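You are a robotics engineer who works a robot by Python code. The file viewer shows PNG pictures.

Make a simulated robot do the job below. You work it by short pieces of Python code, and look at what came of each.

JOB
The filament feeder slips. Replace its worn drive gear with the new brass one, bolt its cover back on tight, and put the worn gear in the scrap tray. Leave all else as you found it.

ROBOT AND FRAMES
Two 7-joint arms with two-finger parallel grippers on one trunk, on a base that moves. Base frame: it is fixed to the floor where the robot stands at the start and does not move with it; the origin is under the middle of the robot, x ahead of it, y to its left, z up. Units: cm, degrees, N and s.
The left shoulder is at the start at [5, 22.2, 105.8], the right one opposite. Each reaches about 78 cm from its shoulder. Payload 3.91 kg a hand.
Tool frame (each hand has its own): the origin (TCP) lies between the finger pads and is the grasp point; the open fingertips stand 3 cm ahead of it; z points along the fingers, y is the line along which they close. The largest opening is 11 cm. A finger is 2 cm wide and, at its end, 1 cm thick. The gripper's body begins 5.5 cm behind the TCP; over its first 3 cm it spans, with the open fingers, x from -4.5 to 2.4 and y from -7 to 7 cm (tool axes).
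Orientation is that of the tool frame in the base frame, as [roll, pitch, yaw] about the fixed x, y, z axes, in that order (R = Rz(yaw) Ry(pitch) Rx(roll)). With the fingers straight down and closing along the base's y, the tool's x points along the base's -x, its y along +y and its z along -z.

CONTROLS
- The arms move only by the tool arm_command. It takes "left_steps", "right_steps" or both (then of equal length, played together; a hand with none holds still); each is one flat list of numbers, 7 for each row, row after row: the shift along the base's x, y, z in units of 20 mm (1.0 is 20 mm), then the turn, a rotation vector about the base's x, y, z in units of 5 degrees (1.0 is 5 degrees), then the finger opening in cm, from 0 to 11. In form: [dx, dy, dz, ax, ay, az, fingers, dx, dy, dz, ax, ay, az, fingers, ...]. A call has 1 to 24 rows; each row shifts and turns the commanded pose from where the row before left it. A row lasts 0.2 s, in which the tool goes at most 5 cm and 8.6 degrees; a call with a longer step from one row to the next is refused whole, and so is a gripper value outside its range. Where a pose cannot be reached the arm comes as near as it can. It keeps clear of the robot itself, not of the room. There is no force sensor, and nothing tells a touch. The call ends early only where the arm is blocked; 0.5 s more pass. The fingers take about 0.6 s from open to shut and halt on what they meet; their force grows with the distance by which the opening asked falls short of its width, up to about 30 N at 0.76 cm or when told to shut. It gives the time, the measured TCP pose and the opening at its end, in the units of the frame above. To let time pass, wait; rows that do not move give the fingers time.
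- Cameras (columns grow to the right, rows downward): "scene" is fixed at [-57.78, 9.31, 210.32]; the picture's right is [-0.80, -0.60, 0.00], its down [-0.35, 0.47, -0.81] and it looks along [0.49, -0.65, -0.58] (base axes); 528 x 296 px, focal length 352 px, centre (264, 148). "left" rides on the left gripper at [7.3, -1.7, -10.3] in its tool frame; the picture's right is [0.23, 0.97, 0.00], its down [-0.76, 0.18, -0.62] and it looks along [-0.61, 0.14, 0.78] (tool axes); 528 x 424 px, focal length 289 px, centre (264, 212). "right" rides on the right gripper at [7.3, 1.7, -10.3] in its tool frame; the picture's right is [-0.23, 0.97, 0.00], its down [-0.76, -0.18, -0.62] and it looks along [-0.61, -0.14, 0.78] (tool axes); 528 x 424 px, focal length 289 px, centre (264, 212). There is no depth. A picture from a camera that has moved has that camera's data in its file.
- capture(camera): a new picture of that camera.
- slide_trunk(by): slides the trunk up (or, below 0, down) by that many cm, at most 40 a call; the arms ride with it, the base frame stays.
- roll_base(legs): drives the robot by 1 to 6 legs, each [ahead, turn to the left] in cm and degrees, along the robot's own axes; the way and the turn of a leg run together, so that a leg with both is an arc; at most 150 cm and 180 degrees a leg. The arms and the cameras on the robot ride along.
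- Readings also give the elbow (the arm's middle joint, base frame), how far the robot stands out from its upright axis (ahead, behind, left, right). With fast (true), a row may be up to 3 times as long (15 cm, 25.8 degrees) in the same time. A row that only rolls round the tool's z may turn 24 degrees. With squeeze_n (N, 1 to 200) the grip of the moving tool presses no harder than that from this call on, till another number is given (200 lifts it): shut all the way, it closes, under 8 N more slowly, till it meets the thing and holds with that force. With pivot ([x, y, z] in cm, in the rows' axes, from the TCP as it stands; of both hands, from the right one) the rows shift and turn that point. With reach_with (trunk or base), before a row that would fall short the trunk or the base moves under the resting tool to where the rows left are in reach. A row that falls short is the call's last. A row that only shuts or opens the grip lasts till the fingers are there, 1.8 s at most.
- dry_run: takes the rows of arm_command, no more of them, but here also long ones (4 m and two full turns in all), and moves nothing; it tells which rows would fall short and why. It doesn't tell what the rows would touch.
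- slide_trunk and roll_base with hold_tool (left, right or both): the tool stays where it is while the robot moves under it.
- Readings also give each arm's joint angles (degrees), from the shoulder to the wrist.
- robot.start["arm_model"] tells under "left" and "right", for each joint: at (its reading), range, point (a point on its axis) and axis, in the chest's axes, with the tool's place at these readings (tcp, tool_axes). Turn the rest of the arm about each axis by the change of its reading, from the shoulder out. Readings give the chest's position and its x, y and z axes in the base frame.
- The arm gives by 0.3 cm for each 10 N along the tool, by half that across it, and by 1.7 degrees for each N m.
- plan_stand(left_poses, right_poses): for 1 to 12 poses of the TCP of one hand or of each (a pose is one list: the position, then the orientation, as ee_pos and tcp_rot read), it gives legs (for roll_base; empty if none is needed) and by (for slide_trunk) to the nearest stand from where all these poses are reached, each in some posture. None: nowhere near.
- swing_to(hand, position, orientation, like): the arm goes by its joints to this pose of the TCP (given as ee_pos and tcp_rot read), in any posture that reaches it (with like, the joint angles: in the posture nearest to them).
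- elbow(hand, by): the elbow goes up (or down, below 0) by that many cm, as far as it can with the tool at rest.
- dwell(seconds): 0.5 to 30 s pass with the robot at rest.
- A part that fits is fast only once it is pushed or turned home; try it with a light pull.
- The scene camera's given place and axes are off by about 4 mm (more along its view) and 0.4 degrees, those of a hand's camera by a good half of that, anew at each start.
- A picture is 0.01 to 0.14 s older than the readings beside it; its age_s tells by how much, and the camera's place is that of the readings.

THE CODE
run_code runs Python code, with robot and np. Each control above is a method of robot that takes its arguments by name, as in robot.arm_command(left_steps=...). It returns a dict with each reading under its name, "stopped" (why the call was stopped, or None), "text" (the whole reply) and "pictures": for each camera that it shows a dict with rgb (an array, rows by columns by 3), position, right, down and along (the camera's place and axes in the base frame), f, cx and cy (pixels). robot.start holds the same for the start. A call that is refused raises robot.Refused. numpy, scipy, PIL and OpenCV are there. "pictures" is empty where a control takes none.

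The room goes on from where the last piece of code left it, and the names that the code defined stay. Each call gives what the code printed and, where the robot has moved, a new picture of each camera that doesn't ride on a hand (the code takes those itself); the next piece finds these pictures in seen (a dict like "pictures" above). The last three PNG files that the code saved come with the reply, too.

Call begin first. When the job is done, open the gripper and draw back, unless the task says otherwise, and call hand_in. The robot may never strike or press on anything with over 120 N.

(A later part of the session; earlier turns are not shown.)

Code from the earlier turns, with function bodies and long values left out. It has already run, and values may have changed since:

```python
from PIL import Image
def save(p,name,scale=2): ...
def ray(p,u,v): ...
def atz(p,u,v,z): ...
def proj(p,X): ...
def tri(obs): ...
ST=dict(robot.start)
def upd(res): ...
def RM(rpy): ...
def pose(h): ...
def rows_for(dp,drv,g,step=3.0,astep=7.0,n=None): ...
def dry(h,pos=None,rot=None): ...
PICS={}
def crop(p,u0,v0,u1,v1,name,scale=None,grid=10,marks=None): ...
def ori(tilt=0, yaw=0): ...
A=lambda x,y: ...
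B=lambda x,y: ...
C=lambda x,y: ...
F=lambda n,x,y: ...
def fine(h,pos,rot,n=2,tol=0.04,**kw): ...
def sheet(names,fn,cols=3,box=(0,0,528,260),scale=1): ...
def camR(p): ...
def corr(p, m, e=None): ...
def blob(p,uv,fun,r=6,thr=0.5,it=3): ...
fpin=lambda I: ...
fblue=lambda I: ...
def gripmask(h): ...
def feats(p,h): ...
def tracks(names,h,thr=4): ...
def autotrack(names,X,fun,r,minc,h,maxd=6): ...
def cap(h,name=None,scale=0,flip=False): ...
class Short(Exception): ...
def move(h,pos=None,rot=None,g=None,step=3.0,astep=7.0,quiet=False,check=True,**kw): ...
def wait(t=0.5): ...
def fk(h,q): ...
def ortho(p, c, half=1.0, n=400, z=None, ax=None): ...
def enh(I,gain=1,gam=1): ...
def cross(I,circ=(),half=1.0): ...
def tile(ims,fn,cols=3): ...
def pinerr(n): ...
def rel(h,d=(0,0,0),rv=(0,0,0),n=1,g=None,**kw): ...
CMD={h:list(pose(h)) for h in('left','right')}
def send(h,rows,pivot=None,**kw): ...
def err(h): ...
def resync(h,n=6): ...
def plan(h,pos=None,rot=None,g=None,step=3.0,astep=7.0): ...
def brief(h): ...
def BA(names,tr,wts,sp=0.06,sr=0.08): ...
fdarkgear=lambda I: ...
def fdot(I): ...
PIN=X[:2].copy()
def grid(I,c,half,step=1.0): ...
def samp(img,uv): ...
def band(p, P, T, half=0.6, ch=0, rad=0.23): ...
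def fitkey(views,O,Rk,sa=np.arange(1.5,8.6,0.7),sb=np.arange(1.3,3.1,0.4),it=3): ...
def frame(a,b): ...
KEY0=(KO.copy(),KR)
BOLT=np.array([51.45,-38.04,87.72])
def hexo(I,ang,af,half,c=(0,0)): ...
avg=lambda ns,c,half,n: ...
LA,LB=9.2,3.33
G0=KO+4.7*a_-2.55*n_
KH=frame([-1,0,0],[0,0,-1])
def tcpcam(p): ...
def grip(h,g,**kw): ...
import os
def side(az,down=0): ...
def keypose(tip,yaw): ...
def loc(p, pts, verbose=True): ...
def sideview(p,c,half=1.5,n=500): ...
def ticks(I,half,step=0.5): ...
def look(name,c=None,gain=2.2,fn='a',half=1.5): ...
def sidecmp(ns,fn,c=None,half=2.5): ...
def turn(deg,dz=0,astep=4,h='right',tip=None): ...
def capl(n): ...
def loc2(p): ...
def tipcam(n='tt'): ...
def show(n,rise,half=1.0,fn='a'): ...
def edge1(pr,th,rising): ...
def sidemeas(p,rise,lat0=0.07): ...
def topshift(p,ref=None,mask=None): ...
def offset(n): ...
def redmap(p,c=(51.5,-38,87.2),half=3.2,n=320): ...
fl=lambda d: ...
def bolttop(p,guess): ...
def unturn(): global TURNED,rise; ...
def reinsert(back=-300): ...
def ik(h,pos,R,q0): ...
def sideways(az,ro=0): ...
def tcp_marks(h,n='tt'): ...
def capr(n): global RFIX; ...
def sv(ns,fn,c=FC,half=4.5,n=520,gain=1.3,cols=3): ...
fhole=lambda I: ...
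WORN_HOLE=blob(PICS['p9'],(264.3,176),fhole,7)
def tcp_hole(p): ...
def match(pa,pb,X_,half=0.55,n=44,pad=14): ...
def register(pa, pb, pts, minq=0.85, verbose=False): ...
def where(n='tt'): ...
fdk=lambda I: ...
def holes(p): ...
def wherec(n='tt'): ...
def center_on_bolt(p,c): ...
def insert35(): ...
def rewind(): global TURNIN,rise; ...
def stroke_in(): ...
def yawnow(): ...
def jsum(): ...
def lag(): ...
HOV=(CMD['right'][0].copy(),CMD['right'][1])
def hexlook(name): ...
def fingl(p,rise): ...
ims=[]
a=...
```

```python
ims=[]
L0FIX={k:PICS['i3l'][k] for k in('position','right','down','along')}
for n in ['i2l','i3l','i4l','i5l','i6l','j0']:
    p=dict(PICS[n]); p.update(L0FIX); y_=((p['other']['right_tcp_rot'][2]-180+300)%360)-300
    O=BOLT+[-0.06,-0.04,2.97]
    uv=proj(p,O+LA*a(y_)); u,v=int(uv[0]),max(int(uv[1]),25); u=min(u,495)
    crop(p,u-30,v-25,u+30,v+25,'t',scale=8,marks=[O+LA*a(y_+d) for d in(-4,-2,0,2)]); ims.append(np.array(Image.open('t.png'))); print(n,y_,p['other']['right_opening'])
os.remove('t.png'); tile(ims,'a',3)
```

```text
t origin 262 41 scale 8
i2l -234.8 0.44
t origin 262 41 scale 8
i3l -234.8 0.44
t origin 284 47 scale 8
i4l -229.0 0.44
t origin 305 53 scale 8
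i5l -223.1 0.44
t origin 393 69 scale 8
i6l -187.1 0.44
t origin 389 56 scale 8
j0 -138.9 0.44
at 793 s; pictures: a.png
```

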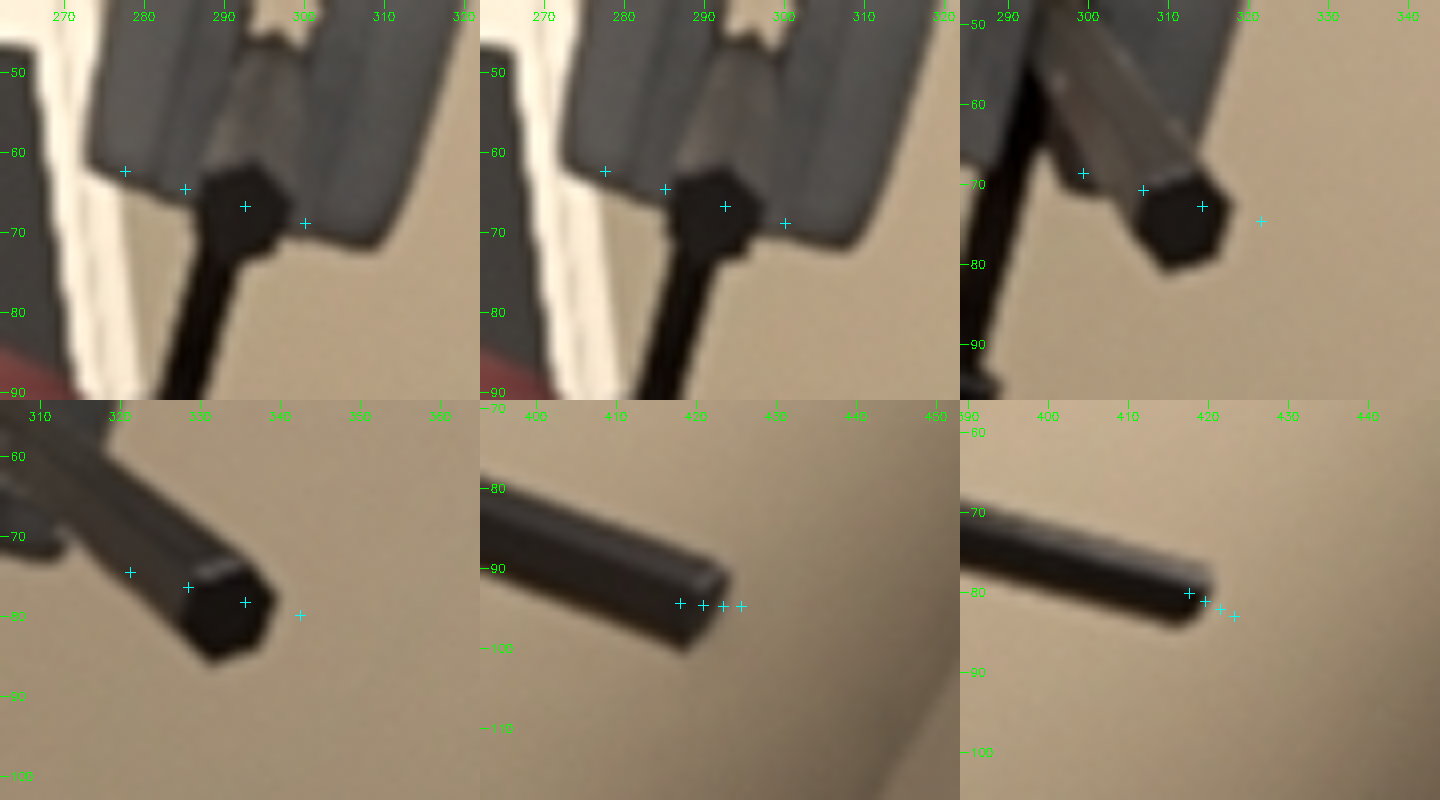

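```python
for k in range(2):
    turn(3,astep=1.5); wait(); print(round(yawnow(),1),'lag %.2f'%lag(),'open',ST['right_opening'])
for k in range(3):
    rel('right',(0,0,0.45),n=2); wait(); print(fingl(capl('tt'),0),ST['right_opening'],err('right').round(2))
HOV=(CMD['right'][0].copy(),CMD['right'][1]); print(tipcam())
turn(-25,astep=6); HOV=(CMD['right'][0].copy(),CMD['right'][1])
hexlook('hx3')
tile([ticks(enh(ortho(PICS[n],BOLT,0.7,500),3.5),0.7) for n in('hx2','hx3')]+[ticks(enh(sideview(capl('hx3l'),BOLT,1.0,500)[0],1.5),1.0,0.25)],'a',3)
```

```text
-25.1 lag -1.10 open 0.45
-21.9 lag -0.88 open 0.45
2.188969 0.45 [-0.12 -0.17  0.42 -0.22 -0.02 -0.5 ]
2.6572342 0.45 [-0.16 -0.1   0.52 -0.22 -0.02 -0.5 ]
3.0516868 0.45 [-0.02  0.04  0.52 -0.22 -0.02 -0.5 ]
(array([-0.019,  0.125,  1.081]), 2)
top -0.011272037
at 806 s; pictures: scene, a.png
```

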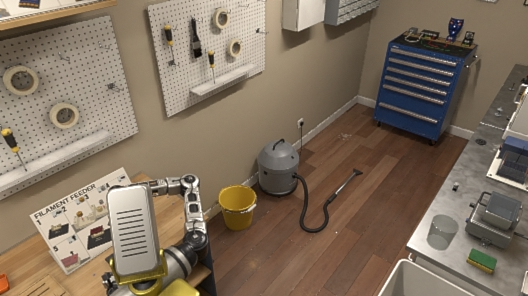

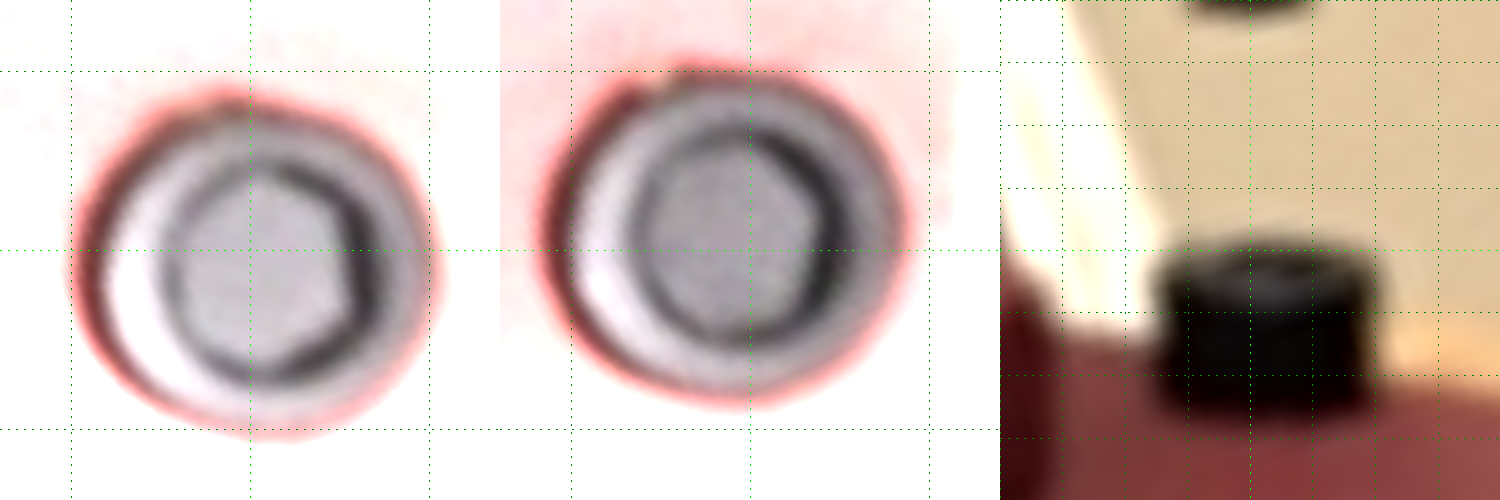

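```python
rel('right',(0,0,7),n=4); resync('right',3)
move('right',[52,-42,102],ori(0,-170))
move('left',[42.5,-26.5,90],side(-45,5),step=2)
move('left',[44,-14,93],side(-55,10),g=2.5)
move('left',[49.3,-12.4,97],KH); print(ST['left_elbow'])
resync('left',3)
RG2=ori(0,-180); HB=np.array([54,-22,97.])
move('right',HB-RG2.apply([0.57,0,1.89]),RG2); wait()
cap('left','ka'); save(PICS['ka'],'a.png',2)
crop('ka',220,20,320,200,'b',scale=5,marks=[HB+KH.apply([s_,0,0]) for s_ in(2,4.41,LA)])
```

```text
resync [-0.128 -0.012  0.566 -0.301  0.266 -0.5  ]
right [52.04, -42.15, 101.96] [179.6, 0.3, 9.8] open 0.45 err [ 0.04 -0.15 -0.04 -0.45  0.23 -0.2 ] J [115.3, 46.2, -95.0, 97.8, -70.9, 101.2, 43.1] t 811.6
left [42.46, -26.4, 89.94] [-179.2, -85.3, -46.2] open 1.03 err [-0.04  0.1  -0.06 -0.17 -0.26 -0.4 ] J [40.3, 32.1, -82.8, 136.1, -27.2, -52.8, -111.7] t 812.6
left [44.03, -13.86, 93.04] [-179.5, -80.1, -55.6] open 2.53 err [ 0.03  0.14  0.04 -0.03 -0.13 -0.11] J [54.4, 69.6, -78.8, 143.6, -5.1, -19.1, -108.0] t 814.0
left [49.17, -12.26, 97.14] [-90.2, 0.1, -179.9] open 2.53 err [-0.13  0.14  0.14  0.2  -0.1   0.1 ] J [36.1, 49.4, -36.6, 108.7, -41.5, 52.6, -159.9] t 817.4
[26.59, 22.88, 90.41]
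resync [-0.047  0.127  0.04   0.    -0.162 -0.137]
right [53.33, -22.03, 98.86] [179.7, 0.0, 0.0] open 0.45 err [-0.1  -0.03 -0.03 -0.3  -0.   -0.  ] J [111.0, 13.2, -95.8, 82.1, -69.9, 92.5, 68.6] t 819.3
b origin 220 20 scale 5
at 820 s; pictures: scene, a.png, b.png
```

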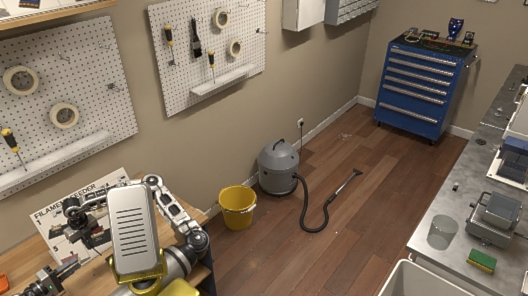

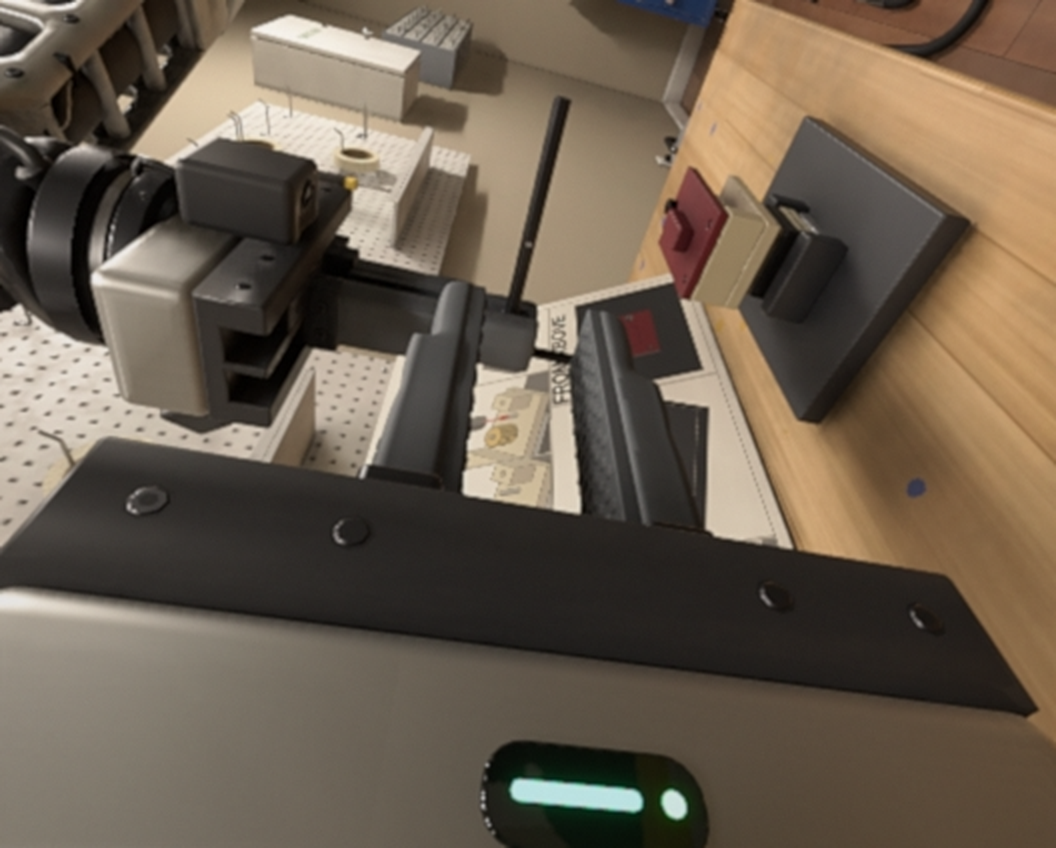

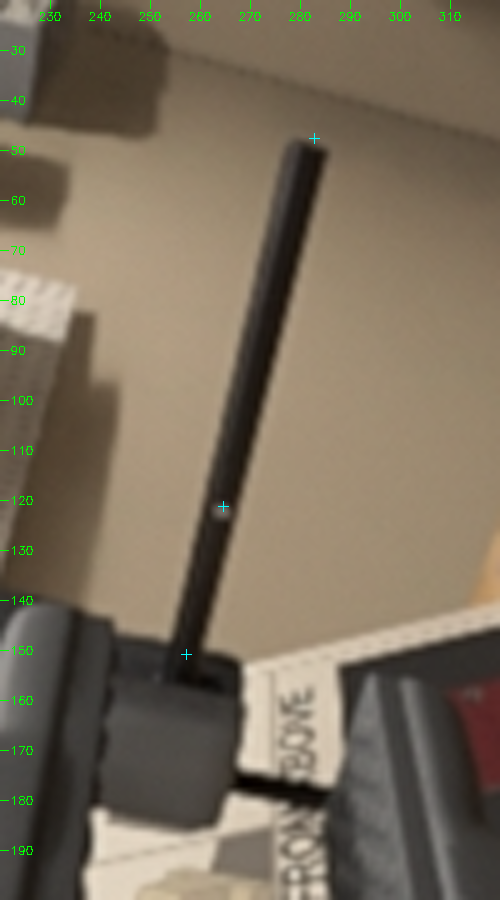

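```python
move('left',HB+KH.apply([4.7,0,-2.5]),KH,step=1.2); wait(); cap('left','kb')
grip('left',0,squeeze_n=200); cap('left','kc')
assert 0.35<ST['left_opening']<0.6
sheet(['g2','kb','kc'],'a',3,box=(190,40,370,250),scale=2.8)
```

```text
left [49.36, -19.6, 96.96] [-90.1, -0.3, -179.9] open 2.53 err [ 0.06 -0.1  -0.04  0.1   0.3   0.1 ] J [41.7, 40.3, -45.0, 109.4, -51.3, 43.9, -153.1] t 821.5
left [49.37, -19.57, 96.94] [-90.2, -0.3, -179.9] open 0.48 err [ 0.07 -0.07 -0.06  0.2   0.3   0.1 ] J [41.7, 40.4, -45.0, 109.4, -51.3, 43.9, -153.1] t 822.9
at 823 s; pictures: scene, a.png
```

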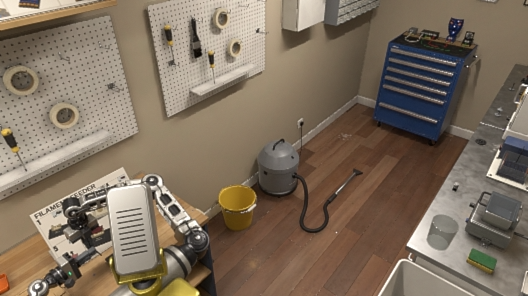

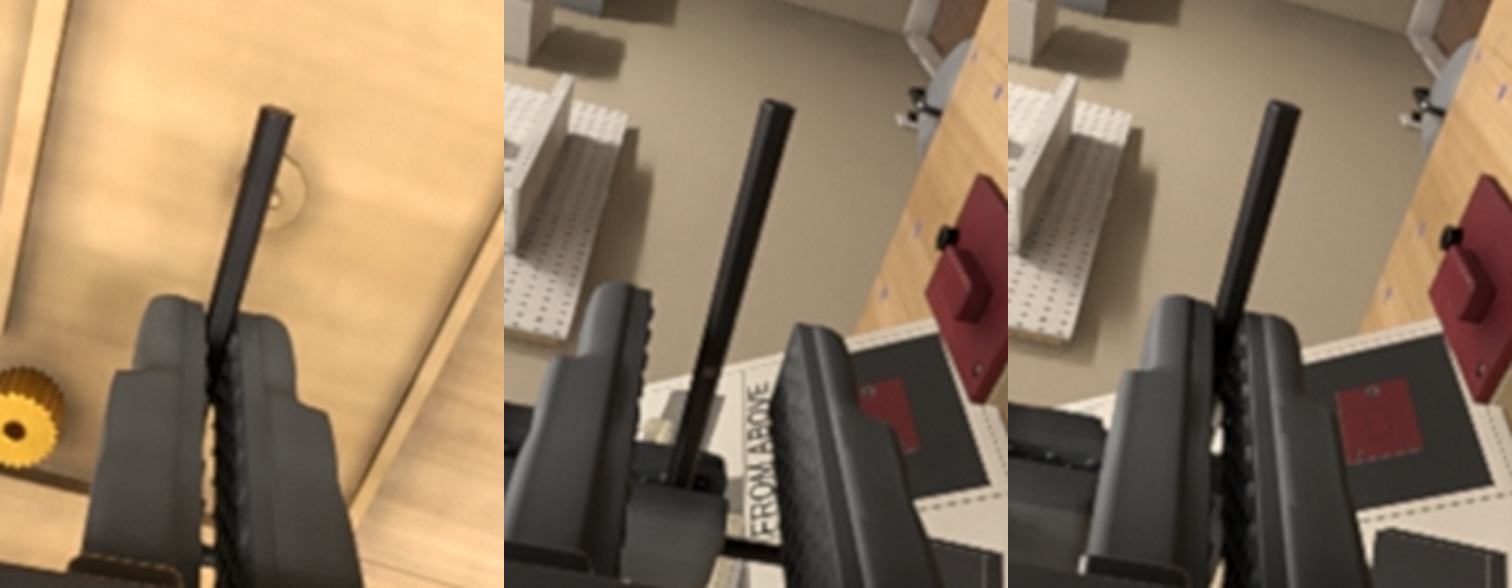

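```python
grip('right',2.6); rel('right',(0,0,5),n=4); wait(); cap('right','kd')
move('right',[48,-40,103],ori(0,-100))
KR0=KEY0[1]; a_,b_,n_=KR0.as_matrix().T
move('left',[47,-20,97],KH)
move('left',[52,-2,98],KR0)
resync('left',1)
move('left',G0+[0,0,4],KR0,step=2); wait(); cap('left','ke')
move('left',G0+[0,0,0.8],KR0,step=1); wait(); cap('left','kf'); print(tcpcam(PICS['kf'])[0]-G0)
sheet(['g2','ke','g1','kf'],'a',4,box=(190,40,370,250),scale=2.2)
```

```text
right [53.33, -22.06, 98.88] [179.6, -0.1, 0.1] open 2.66 err [-0.1  -0.06 -0.01 -0.4  -0.1   0.1 ] J [111.0, 13.3, -95.7, 82.1, -69.8, 92.5, 68.5] t 824.0
right [47.85, -40.02, 103.08] [179.6, 0.1, 80.0] open 2.66 err [-0.15 -0.02  0.08 -0.17 -0.38  0.  ] J [111.1, 47.5, -84.3, 106.8, -70.0, 105.6, -16.8] t 828.6
left [47.05, -19.88, 96.91] [-90.2, -0.2, -179.9] open 0.48 err [ 0.05  0.12 -0.09  0.2   0.2   0.1 ] J [40.6, 42.9, -46.9, 114.9, -52.1, 39.7, -152.0] t 829.2
left [52.06, -1.91, 97.94] [-179.8, -5.5, -174.6] open 0.48 err [ 0.06  0.09 -0.06  0.18  0.07  0.39] J [97.1, 42.3, -79.3, 96.2, -77.8, 107.3, -118.2] t 832.2
resync [ 0.06   0.09  -0.06   0.177  0.068  0.386]
left [57.35, 4.37, 85.96] [-180.0, -5.2, -175.1] open 0.48 err [-0.1  -0.02  0.07  0.4  -0.21 -0.13] J [88.2, 45.3, -88.9, 84.5, -87.7, 93.5, -136.2] t 834.2
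left [57.24, 4.44, 82.88] [179.9, -5.2, -175.0] open 0.48 err [-0.21  0.05  0.19  0.5  -0.2  -0.04] J [84.9, 45.4, -89.9, 84.6, -89.7, 89.8, -136.2] t 835.9
[-0.125  0.061  0.894]
at 836 s; pictures: scene, a.png
```

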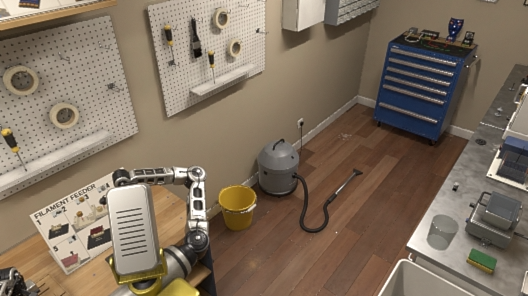

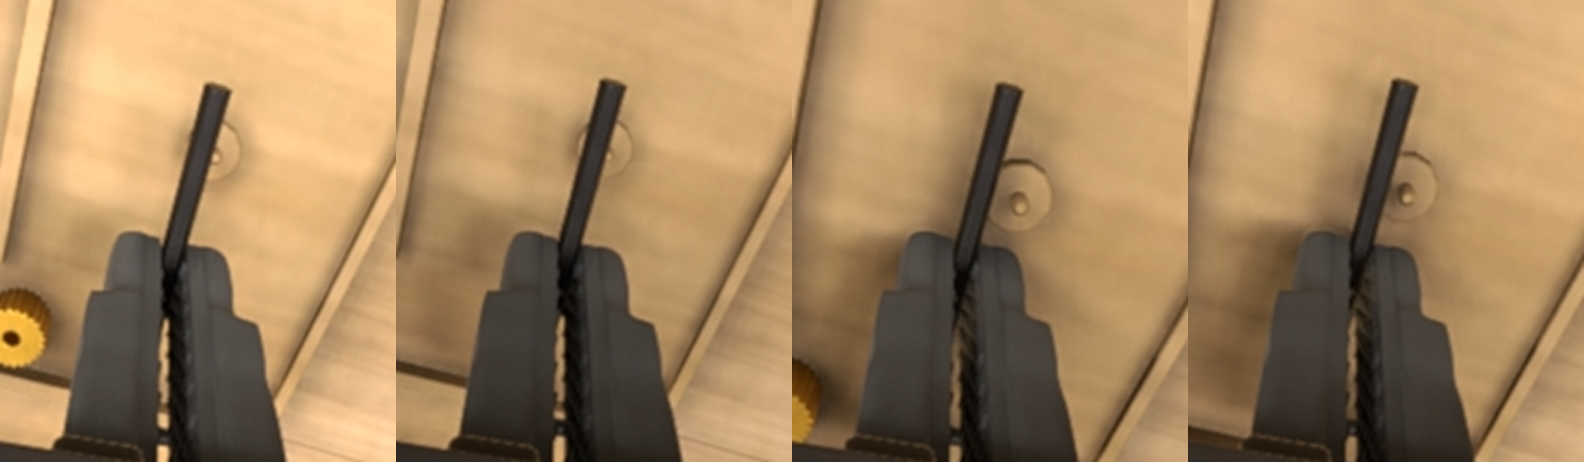

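```python
rel('left',(0.15,0.03,-0.5),n=2); rel('left',(0,0,-0.4),n=2); wait(); brief('left'); cap('left','kg'); print(tcpcam(PICS['kg'])[0]-G0)
grip('left',1.8); wait(); cap('left','kh')
rel('left',(0,0,5),n=4); wait(); cap('left','ki')
sheet(['g1','kg','kh','ki'],'a',4,box=(190,40,370,250),scale=2.2)
```

```text
left [57.66, 4.41, 82.12] [-179.9, -5.1, -175.1] open 0.48 err [ 0.06 -0.01  0.33  0.31 -0.32 -0.12] J [84.3, 44.6, -90.9, 83.2, -89.9, 88.5, -136.9] t 838.3
[0.207 0.024 0.35 ]
left [57.65, 4.39, 81.85] [-179.8, -5.5, -175.2] open 1.85 err [ 0.05 -0.03  0.06  0.18  0.07 -0.21] J [84.0, 44.4, -90.9, 82.7, -89.7, 88.3, -137.2] t 839.2
at 842 s; pictures: scene, a.png
```

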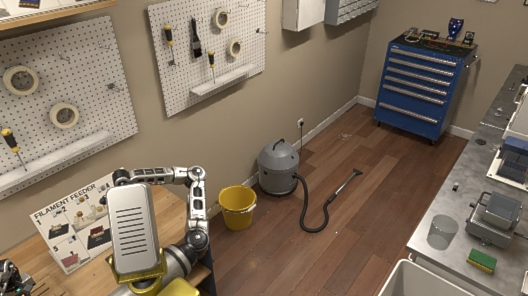

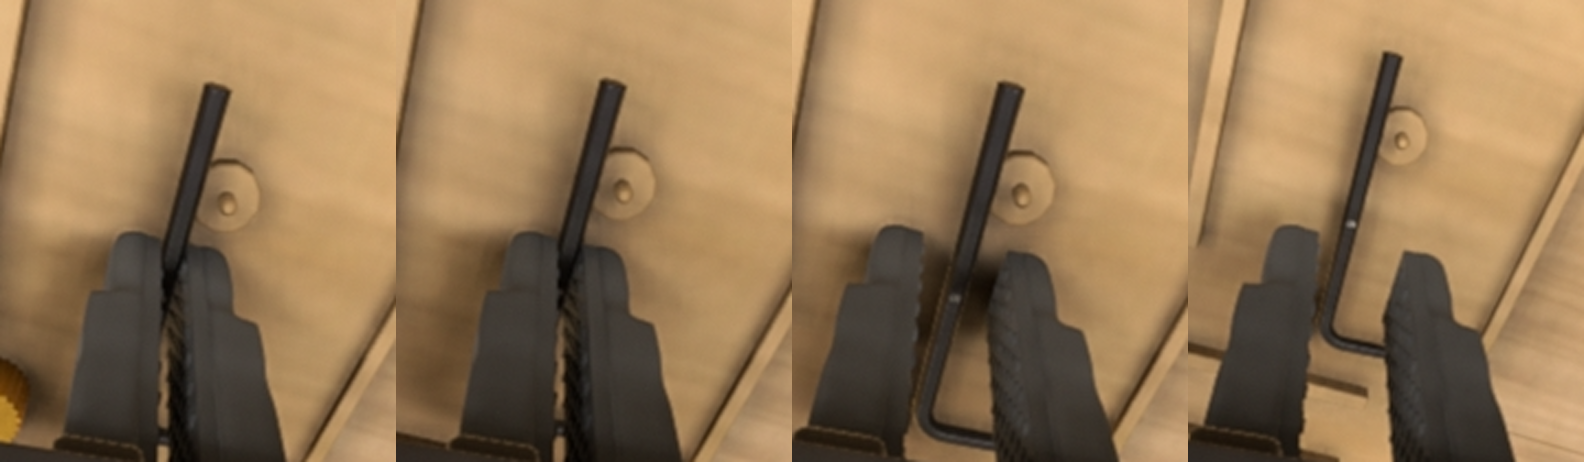

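```python
move('left',[62,5,93],ori(20,0),g=3.2)
move('left',[74,8,92],ori(32,0)); wait(); cap('left','sc0',2)
for t_ in (25,30,35,40): print(t_,end=' '); dry('left',[80,9,82],ori(t_,0))
```

```text
left [61.94, 4.91, 93.16] [179.7, 20.1, 179.6] open 3.17 err [-0.06 -0.09  0.16  0.28 -0.1  -0.3 ] J [93.2, 51.1, -85.4, 95.0, -101.3, 82.4, -136.6] t 843.3
left [73.73, 7.88, 92.08] [179.8, 31.8, 179.6] open 3.17 err [-0.27 -0.12  0.08  0.17  0.2  -0.29] J [89.4, 40.0, -84.4, 66.9, -107.3, 66.2, -151.4] t 845.5
25 left hand would fall short: row 3 (row 3: joint 7 at its end (1 is at the shoulder); short by 1.9 cm and 1.0 degrees; no clear posture reaches the last pose from here; it does with the base 10.0 cm ahead and 0.0 to the left; it does with the tool turned by [0.0, -30.0, 0.0] degrees about the base axes; with reach_with the robot looks for a place from which the rows are in reach)
30 every row is in reach
35 every row is in reach
40 every row is in reach
at 846 s; pictures: scene, sc0.png
```

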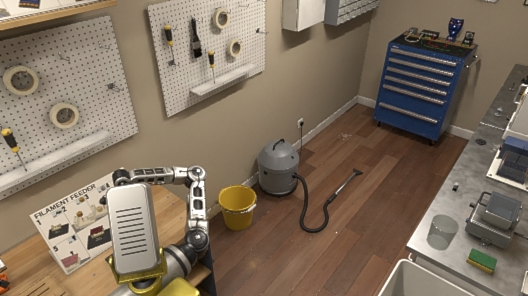

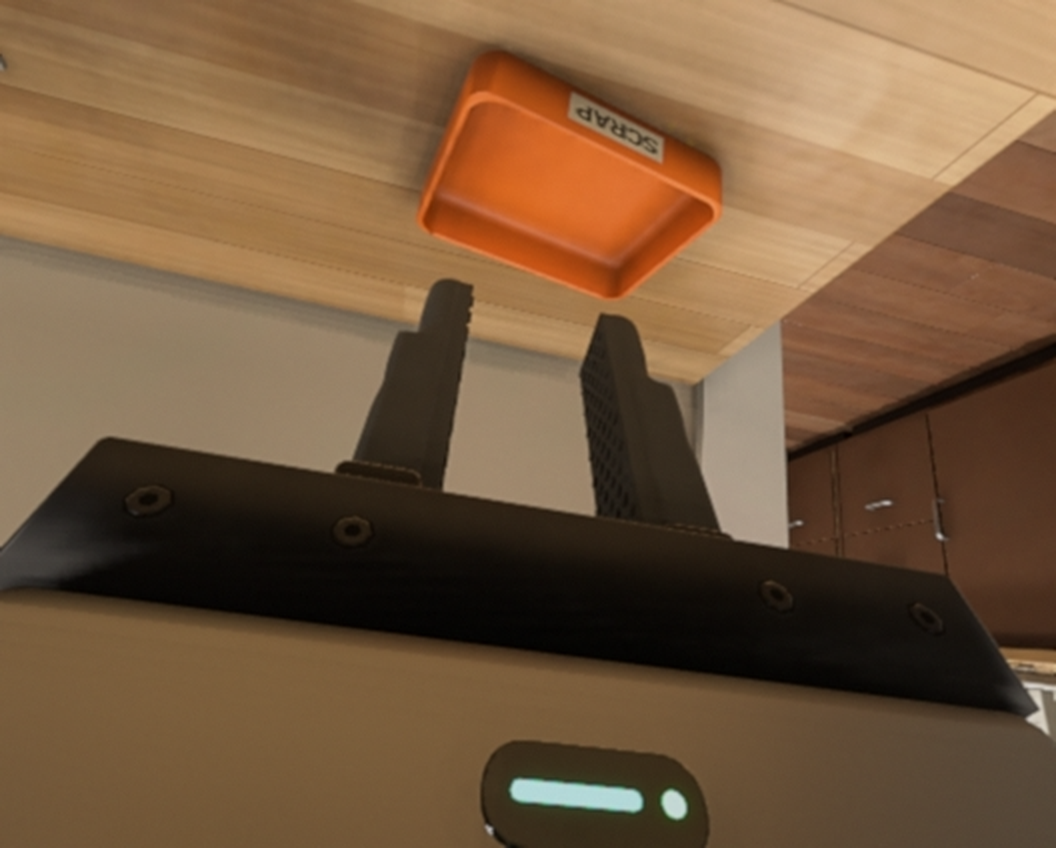

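```python
move('left',[76,13,87],ori(32,0)); wait(); cap('left','sc1',2)
RT=ori(31,0); zt=RT.apply([0,0,1])
move('left',[62,2,93],RT)
WG=np.array([55.1,-2.7,80.3])
move('left',WG-6.5*zt,RT); wait(); p=cap('left','wg0'); b=blob(p,proj(p,WG),fhole,7); print(atz(p,b[0],b[1],80.3))
crop(p,190,70,350,220,'a',marks=[WG])
print(tri([(PICS['q0'],*WORN_HOLE[:2]),(p,b[0],b[1])]))
```

```text
left [76.02, 12.77, 87.07] [179.9, 31.8, 179.5] open 3.17 err [ 0.02 -0.23  0.07  0.09  0.2  -0.45] J [84.0, 38.1, -83.5, 53.0, -104.0, 58.7, -163.7] t 847.1
left [61.65, 2.09, 93.23] [179.6, 31.4, 179.6] open 3.17 err [-0.35  0.09  0.23  0.34 -0.4  -0.19] J [91.9, 52.4, -86.2, 105.4, -112.9, 76.2, -125.4] t 849.4
left [51.58, -2.78, 85.9] [179.9, 31.3, 179.8] open 3.17 err [-0.17 -0.08  0.03  0.09 -0.3  -0.15] J [83.1, 54.3, -91.1, 128.5, -127.9, 79.5, -102.5] t 850.8
[55.281 -2.881 80.3  ]
a origin 190 70 scale 6
(array([55.219, -2.84 , 80.295]), [array([0.3, 1.1]), array([ 0.8, -0.5])])
at 851 s; pictures: scene, sc1.png, a.png
```

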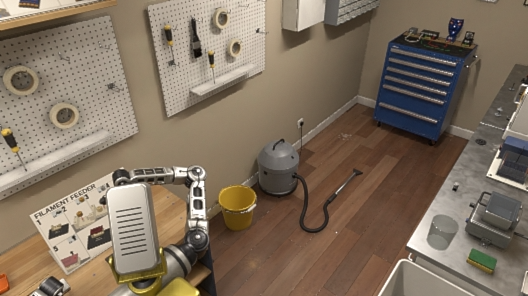

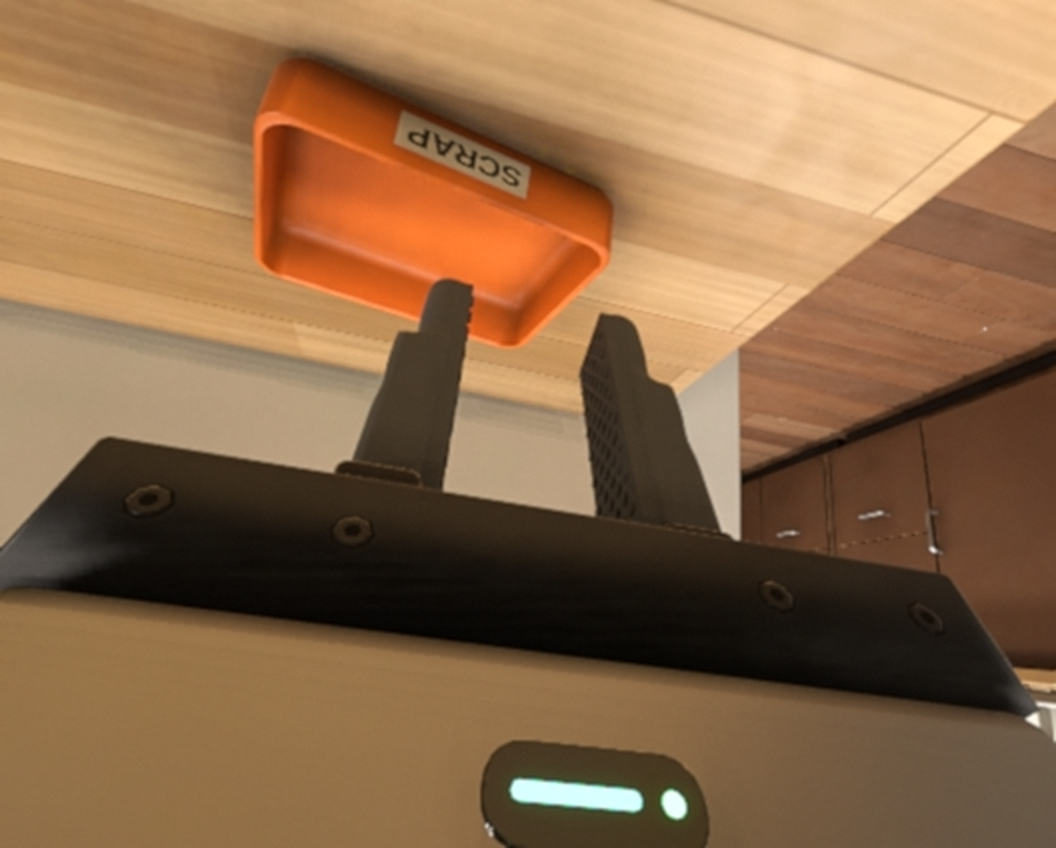

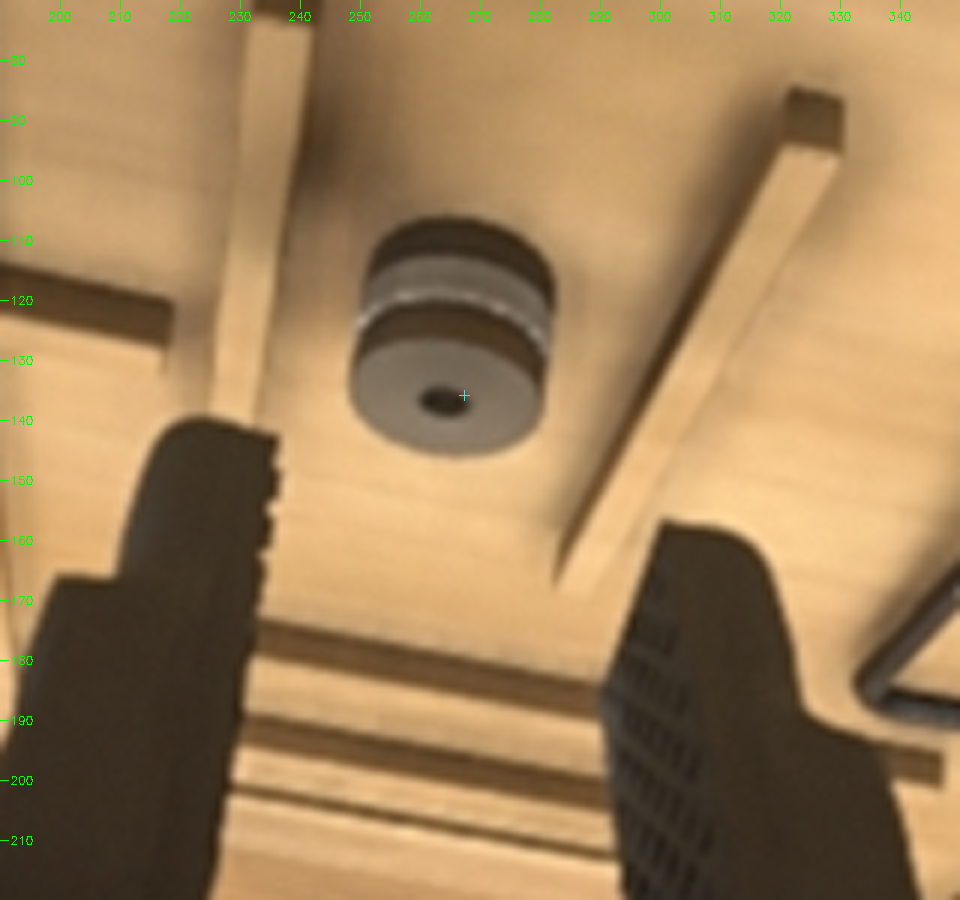

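```python
S=lambda n,x,y:(PICS[n],x/2,y/2)
rim=[tri([S('sc0',*u),S('sc1',*v)]) for u,v in [((472,93),(256,118)),((720,212),(609,255)),((612,298),(514,346)),((419,224),(258,262))]]
for r_ in rim: print(r_)
SC=np.mean([r_[0] for r_ in rim],0); print(SC)
resync('left',2)
WT=np.array([54.15,-2.85,82.5])
move('left',WT-1.5*zt,RT,g=3.0,step=1.2); move('left',WT,RT,step=0.7); wait(); p=cap('left','wg1'); print(tcpcam(p)[0])
grip('left',0,squeeze_n=20); wait(); brief('left')
rel('left',(0,0,4),n=4); wait(); brief('left'); cap('left','wg2')
sheet(['wg1','wg2'],'a',2,box=(190,60,370,250),scale=3.5)
```

```text
(array([76.887,  5.005, 80.436]), [array([0.2, 1.7]), array([-0.6, -2.1])])
(array([79.849, 15.5  , 79.915]), [array([0.2, 0.6]), array([-0.2, -0.7])])
(array([87.69 , 13.541, 79.804]), [array([0.4, 0.9]), array([-0.5, -1.1])])
(array([84.328,  3.288, 80.312]), [array([0., 0.]), array([-0., -0.])])
[82.188  9.333 80.116]
resync [-0.261  0.005  0.129  0.213 -0.351 -0.171]
left [53.6, -2.87, 83.73] [-179.7, 30.7, 179.9] open 2.99 err [ 0.22 -0.02 -0.06 -0.26  0.3  -0.25] J [84.1, 52.3, -94.7, 123.3, -128.2, 75.3, -103.3] t 852.3
left [54.24, -2.92, 82.63] [-179.6, 31.0, -179.9] open 2.96 err [ 0.09 -0.07  0.13 -0.34 -0.   -0.11] J [82.8, 51.6, -95.3, 121.4, -129.7, 73.6, -103.7] t 853.2
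[54.203 -2.924 82.739]
left [54.41, -2.95, 82.57] [-179.8, 31.0, -179.9] open 1.95 err [ 0.26 -0.1   0.07 -0.17 -0.   -0.  ] J [82.7, 51.4, -95.3, 121.3, -129.8, 73.9, -103.4] t 854.9
left [54.41, -2.95, 82.57] [-179.8, 31.0, -179.9] open 1.95 err [ 0.26 -0.1   0.07 -0.17 -0.   -0.  ] J [82.7, 51.4, -95.3, 121.3, -129.8, 73.8, -103.4] t 855.4
left [54.31, -2.98, 86.53] [180.0, 30.7, 179.9] open 1.95 err [ 0.16 -0.13  0.03  0.    0.3  -0.1 ] J [87.0, 51.8, -92.2, 122.6, -123.5, 77.9, -105.5] t 857.1
at 857 s; pictures: scene, a.png
```

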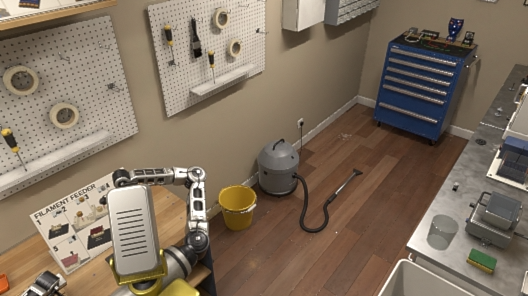

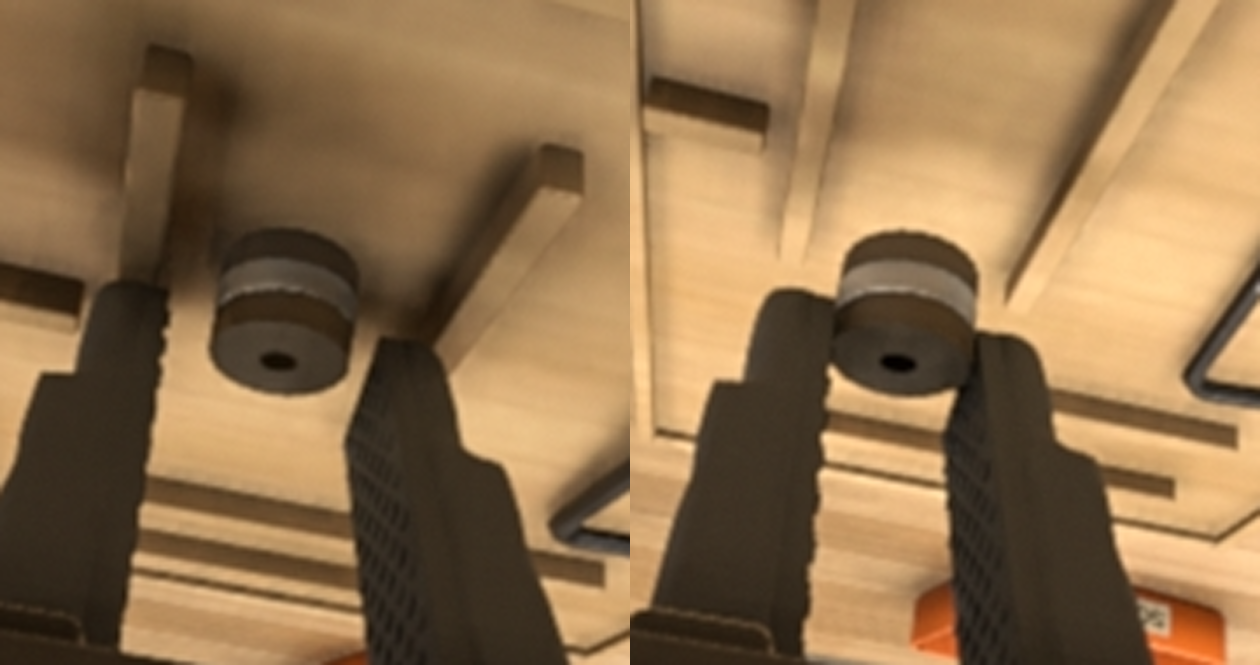

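```python
move('left',[64,3,89],RT,step=2); move('left',[79.5,9.3,87],RT,step=2)
move('left',[80.2,9.3,83.2],RT,step=1); wait(); cap('left','sc2')
for k in range(4):
    rel('left',(0,0,-0.3),n=2); wait(); brief('left')
    if err('left')[2]>0.33: break
cap('left','sc3'); print(tcpcam(PICS['sc3'])[0])
sheet(['sc2','sc3'],'a',2,box=(120,30,420,260),scale=2.5)
```

```text
left [64.16, 3.1, 88.96] [-179.9, 30.6, 179.9] open 1.95 err [ 0.16  0.1  -0.04 -0.09  0.4  -0.15] J [89.1, 50.5, -89.1, 98.5, -114.1, 70.2, -128.3] t 858.7
left [79.56, 9.14, 87.03] [180.0, 30.7, 179.9] open 1.95 err [ 0.06 -0.16  0.03  0.    0.3  -0.1 ] J [85.3, 23.6, -83.7, 32.7, -101.2, 58.5, -169.9] t 861.0
Traceback (most recent call last):
  File "code102", line 3, in <module>
    move('left',[80.2,9.3,83.2],RT,step=1); wait(); cap('left','sc2')
    ~~~~^^^^^^^^^^^^^^^^^^^^^^^^^^^^^^^^^^
  File "code18", line 21, in move
    if 'every row is in reach' not in t: raise Short(t)
                                         ^^^^^^^^^^^^^^
Short: left hand would fall short: row 4 (row 4: joint 7 at its end (1 is at the shoulder); short by 1.0 cm and 0.0 degrees; another posture of the arm reaches the last pose; with reach_with the robot looks for a place from which the rows are in reach)
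at 861 s; pictures: scene
```

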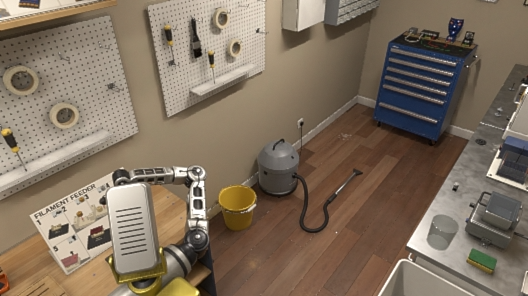

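```python
RT2=ori(31,12)
dry('left',[79.8,9.2,82],RT2)
move('left',[79.6,9.2,86],RT2); move('left',[79.8,9.2,83.2],RT2,step=1); wait(); cap('left','sc2')
for k in range(4):
    rel('left',(0,0,-0.3),n=2); wait(); brief('left')
    if err('left')[2]>0.3: break
cap('left','sc3'); print(tcpcam(PICS['sc3'])[0])
sheet(['sc2','sc3'],'a',2,box=(120,30,420,260),scale=2.5)
```

```text
every row is in reach
left [79.67, 9.11, 86.11] [179.9, 30.7, -168.1] open 1.95 err [ 0.07 -0.09  0.11  0.02  0.31 -0.05] J [85.4, 21.4, -87.1, 32.1, -106.5, 58.9, -153.7] t 861.8
left [79.89, 9.17, 83.05] [180.0, 30.7, -168.1] open 1.95 err [ 0.09 -0.03 -0.15 -0.06  0.29 -0.1 ] J [82.5, 18.8, -86.9, 26.8, -105.9, 55.4, -156.1] t 862.7
left [79.89, 9.21, 82.91] [180.0, 30.7, -168.1] open 1.95 err [ 0.09  0.01  0.01 -0.06  0.29 -0.1 ] J [82.3, 18.3, -86.8, 25.8, -105.7, 55.1, -156.6] t 864.6
left [79.95, 9.0, 82.69] [180.0, 30.7, -168.1] open 1.95 err [ 0.15 -0.2   0.09 -0.06  0.29 -0.1 ] J [82.0, 18.1, -86.8, 25.5, -105.7, 54.8, -156.7] t 865.8
left [79.98, 9.13, 82.32] [180.0, 30.7, -168.1] open 1.95 err [ 0.18 -0.07  0.02 -0.06  0.29 -0.1 ] J [81.8, 17.8, -86.8, 25.0, -105.7, 54.5, -156.9] t 866.8
left [80.01, 9.11, 82.22] [-180.0, 30.9, -168.1] open 1.95 err [ 0.21 -0.09  0.22 -0.02  0.1  -0.1 ] J [81.6, 17.9, -86.7, 25.1, -105.6, 54.1, -156.9] t 868.0
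[80.014  9.137 82.299]
at 868 s; pictures: scene, a.png
```

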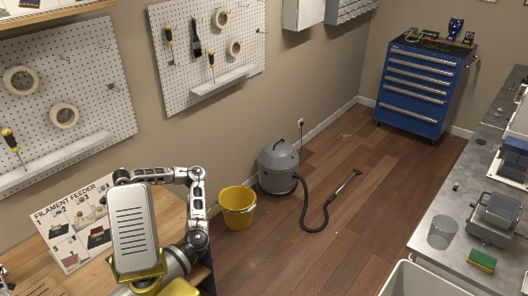

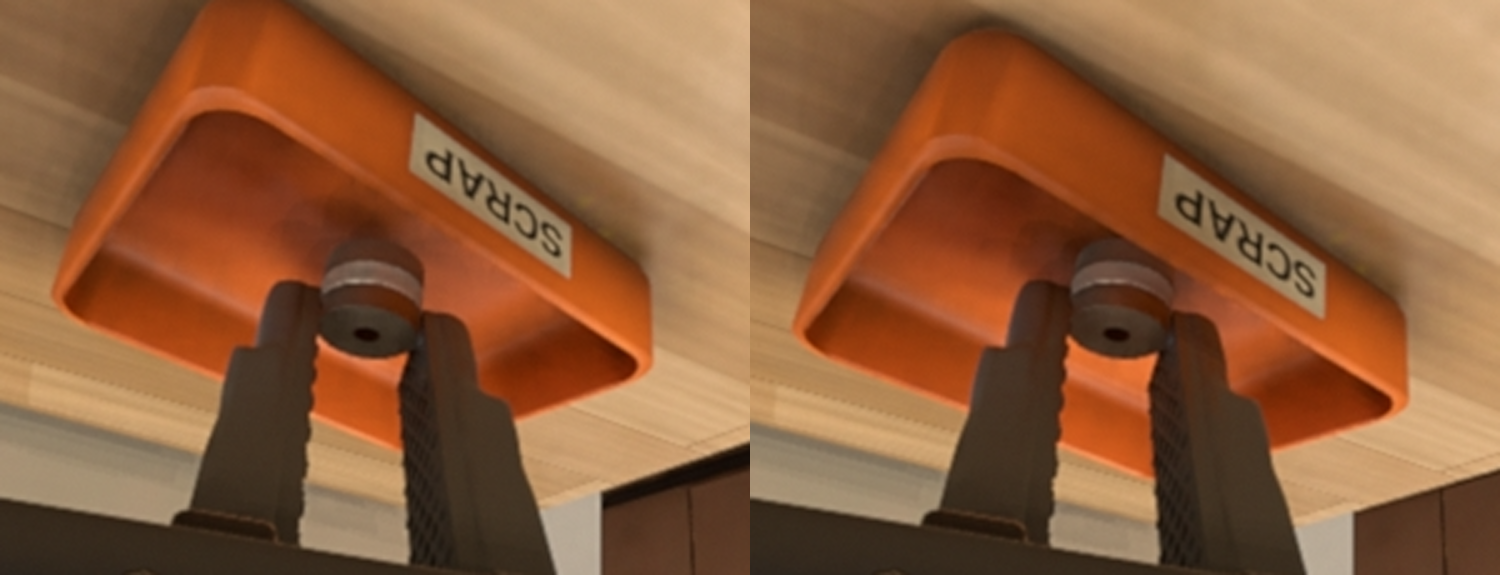

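```python
rel('left',(0,0,0.08)); grip('left',3.4); wait()
move('left',[78,9,88],RT2,step=1.2); move('left',[74,8,92],ori(32,0)); wait(); cap('left','e0')
move('left',[58,3,90],ori(0,0),g=11); wait(); cap('left','e1')
move('left',[45,2,101],ori(0,0))
move('right',[51.5,-36,97],ori(0,-30),g=11); move('right',[51.5,-35.5,94],ori(0,0)); wait(); cap('right','e2')
move('right',[47,-36,92],ori(25,0)); move('right',[46,-36.5,90.3],ori(36,0)); wait(); cap('right','e3')
sheet(['sc0','e0','k0','e1'],'a',2,scale=1.5)
sheet(['c0','e2','c10','e3'],'b',2,box=(180,30,400,220),scale=3)
for n in ['e2']:
    p=PICS[n]; print([atz(p,*blob(p,proj(p,x),fpin,8)[:2],x[2])-x for x in PIN])
fitkey(['e1'],*KEY0,it=1)
```

```text
left [79.99, 9.24, 82.16] [-180.0, 30.9, -168.1] open 3.36 err [ 0.19  0.04  0.08 -0.02  0.1  -0.1 ] J [81.5, 18.5, -86.8, 26.0, -105.8, 54.1, -156.4] t 869.2
left [78.08, 9.02, 88.03] [-180.0, 30.9, -168.1] open 3.36 err [ 0.08  0.02  0.03 -0.02  0.1  -0.1 ] J [87.4, 27.7, -88.3, 44.6, -108.1, 61.9, -147.2] t 871.4
left [74.06, 7.97, 91.99] [179.8, 31.6, -179.8] open 3.36 err [ 0.06 -0.03 -0.01  0.17  0.4   0.31] J [90.5, 39.5, -86.9, 65.7, -105.9, 65.0, -151.1] t 872.2
left [58.02, 2.98, 89.81] [179.6, -0.3, 180.0] open 10.99 err [ 0.02 -0.02 -0.19  0.4   0.3  -0.  ] J [91.6, 44.8, -87.4, 87.6, -89.1, 94.1, -137.5] t 874.4
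left [45.12, 2.09, 101.07] [-180.0, -0.2, -179.8] open 10.99 err [ 0.12  0.09  0.07 -0.    0.2   0.2 ] J [104.5, 56.9, -79.2, 115.0, -72.3, 107.1, -118.6] t 876.6
right [51.44, -35.89, 97.18] [179.4, 0.1, 150.1] open 11.03 err [-0.06  0.11  0.18  0.47 -0.39  0.1 ] J [99.7, 39.8, -83.4, 102.5, -79.9, 100.3, -85.7] t 879.1
right [51.54, -35.53, 94.07] [179.5, 0.0, -179.9] open 11.03 err [ 0.04 -0.03  0.07  0.5   0.    0.1 ] J [95.1, 39.6, -83.3, 103.6, -83.7, 98.3, -115.0] t 880.6
right [47.1, -35.98, 92.04] [179.5, 25.2, 179.9] open 11.03 err [ 0.1   0.02  0.04  0.45 -0.2   0.11] J [95.1, 49.7, -87.6, 134.0, -108.4, 89.3, -95.6] t 882.4
right [46.05, -36.42, 90.48] [179.6, 36.3, 179.9] open 11.03 err [ 0.05  0.08  0.18  0.32 -0.3   0.14] J [91.7, 52.0, -92.1, 143.1, -126.2, 89.4, -88.0] t 883.2
[array([ 0.012, -0.038,  0.   ]), array([ 0.05 , -0.032,  0.   ])]
O [53.748  2.12  94.82 ] a [-0.89  -0.019 -0.456] b [ 0.429  0.307 -0.849] n 14 res 0.023085691784097792 width [0.502 0.539 0.548]
at 884 s; pictures: scene, a.png, b.png
```

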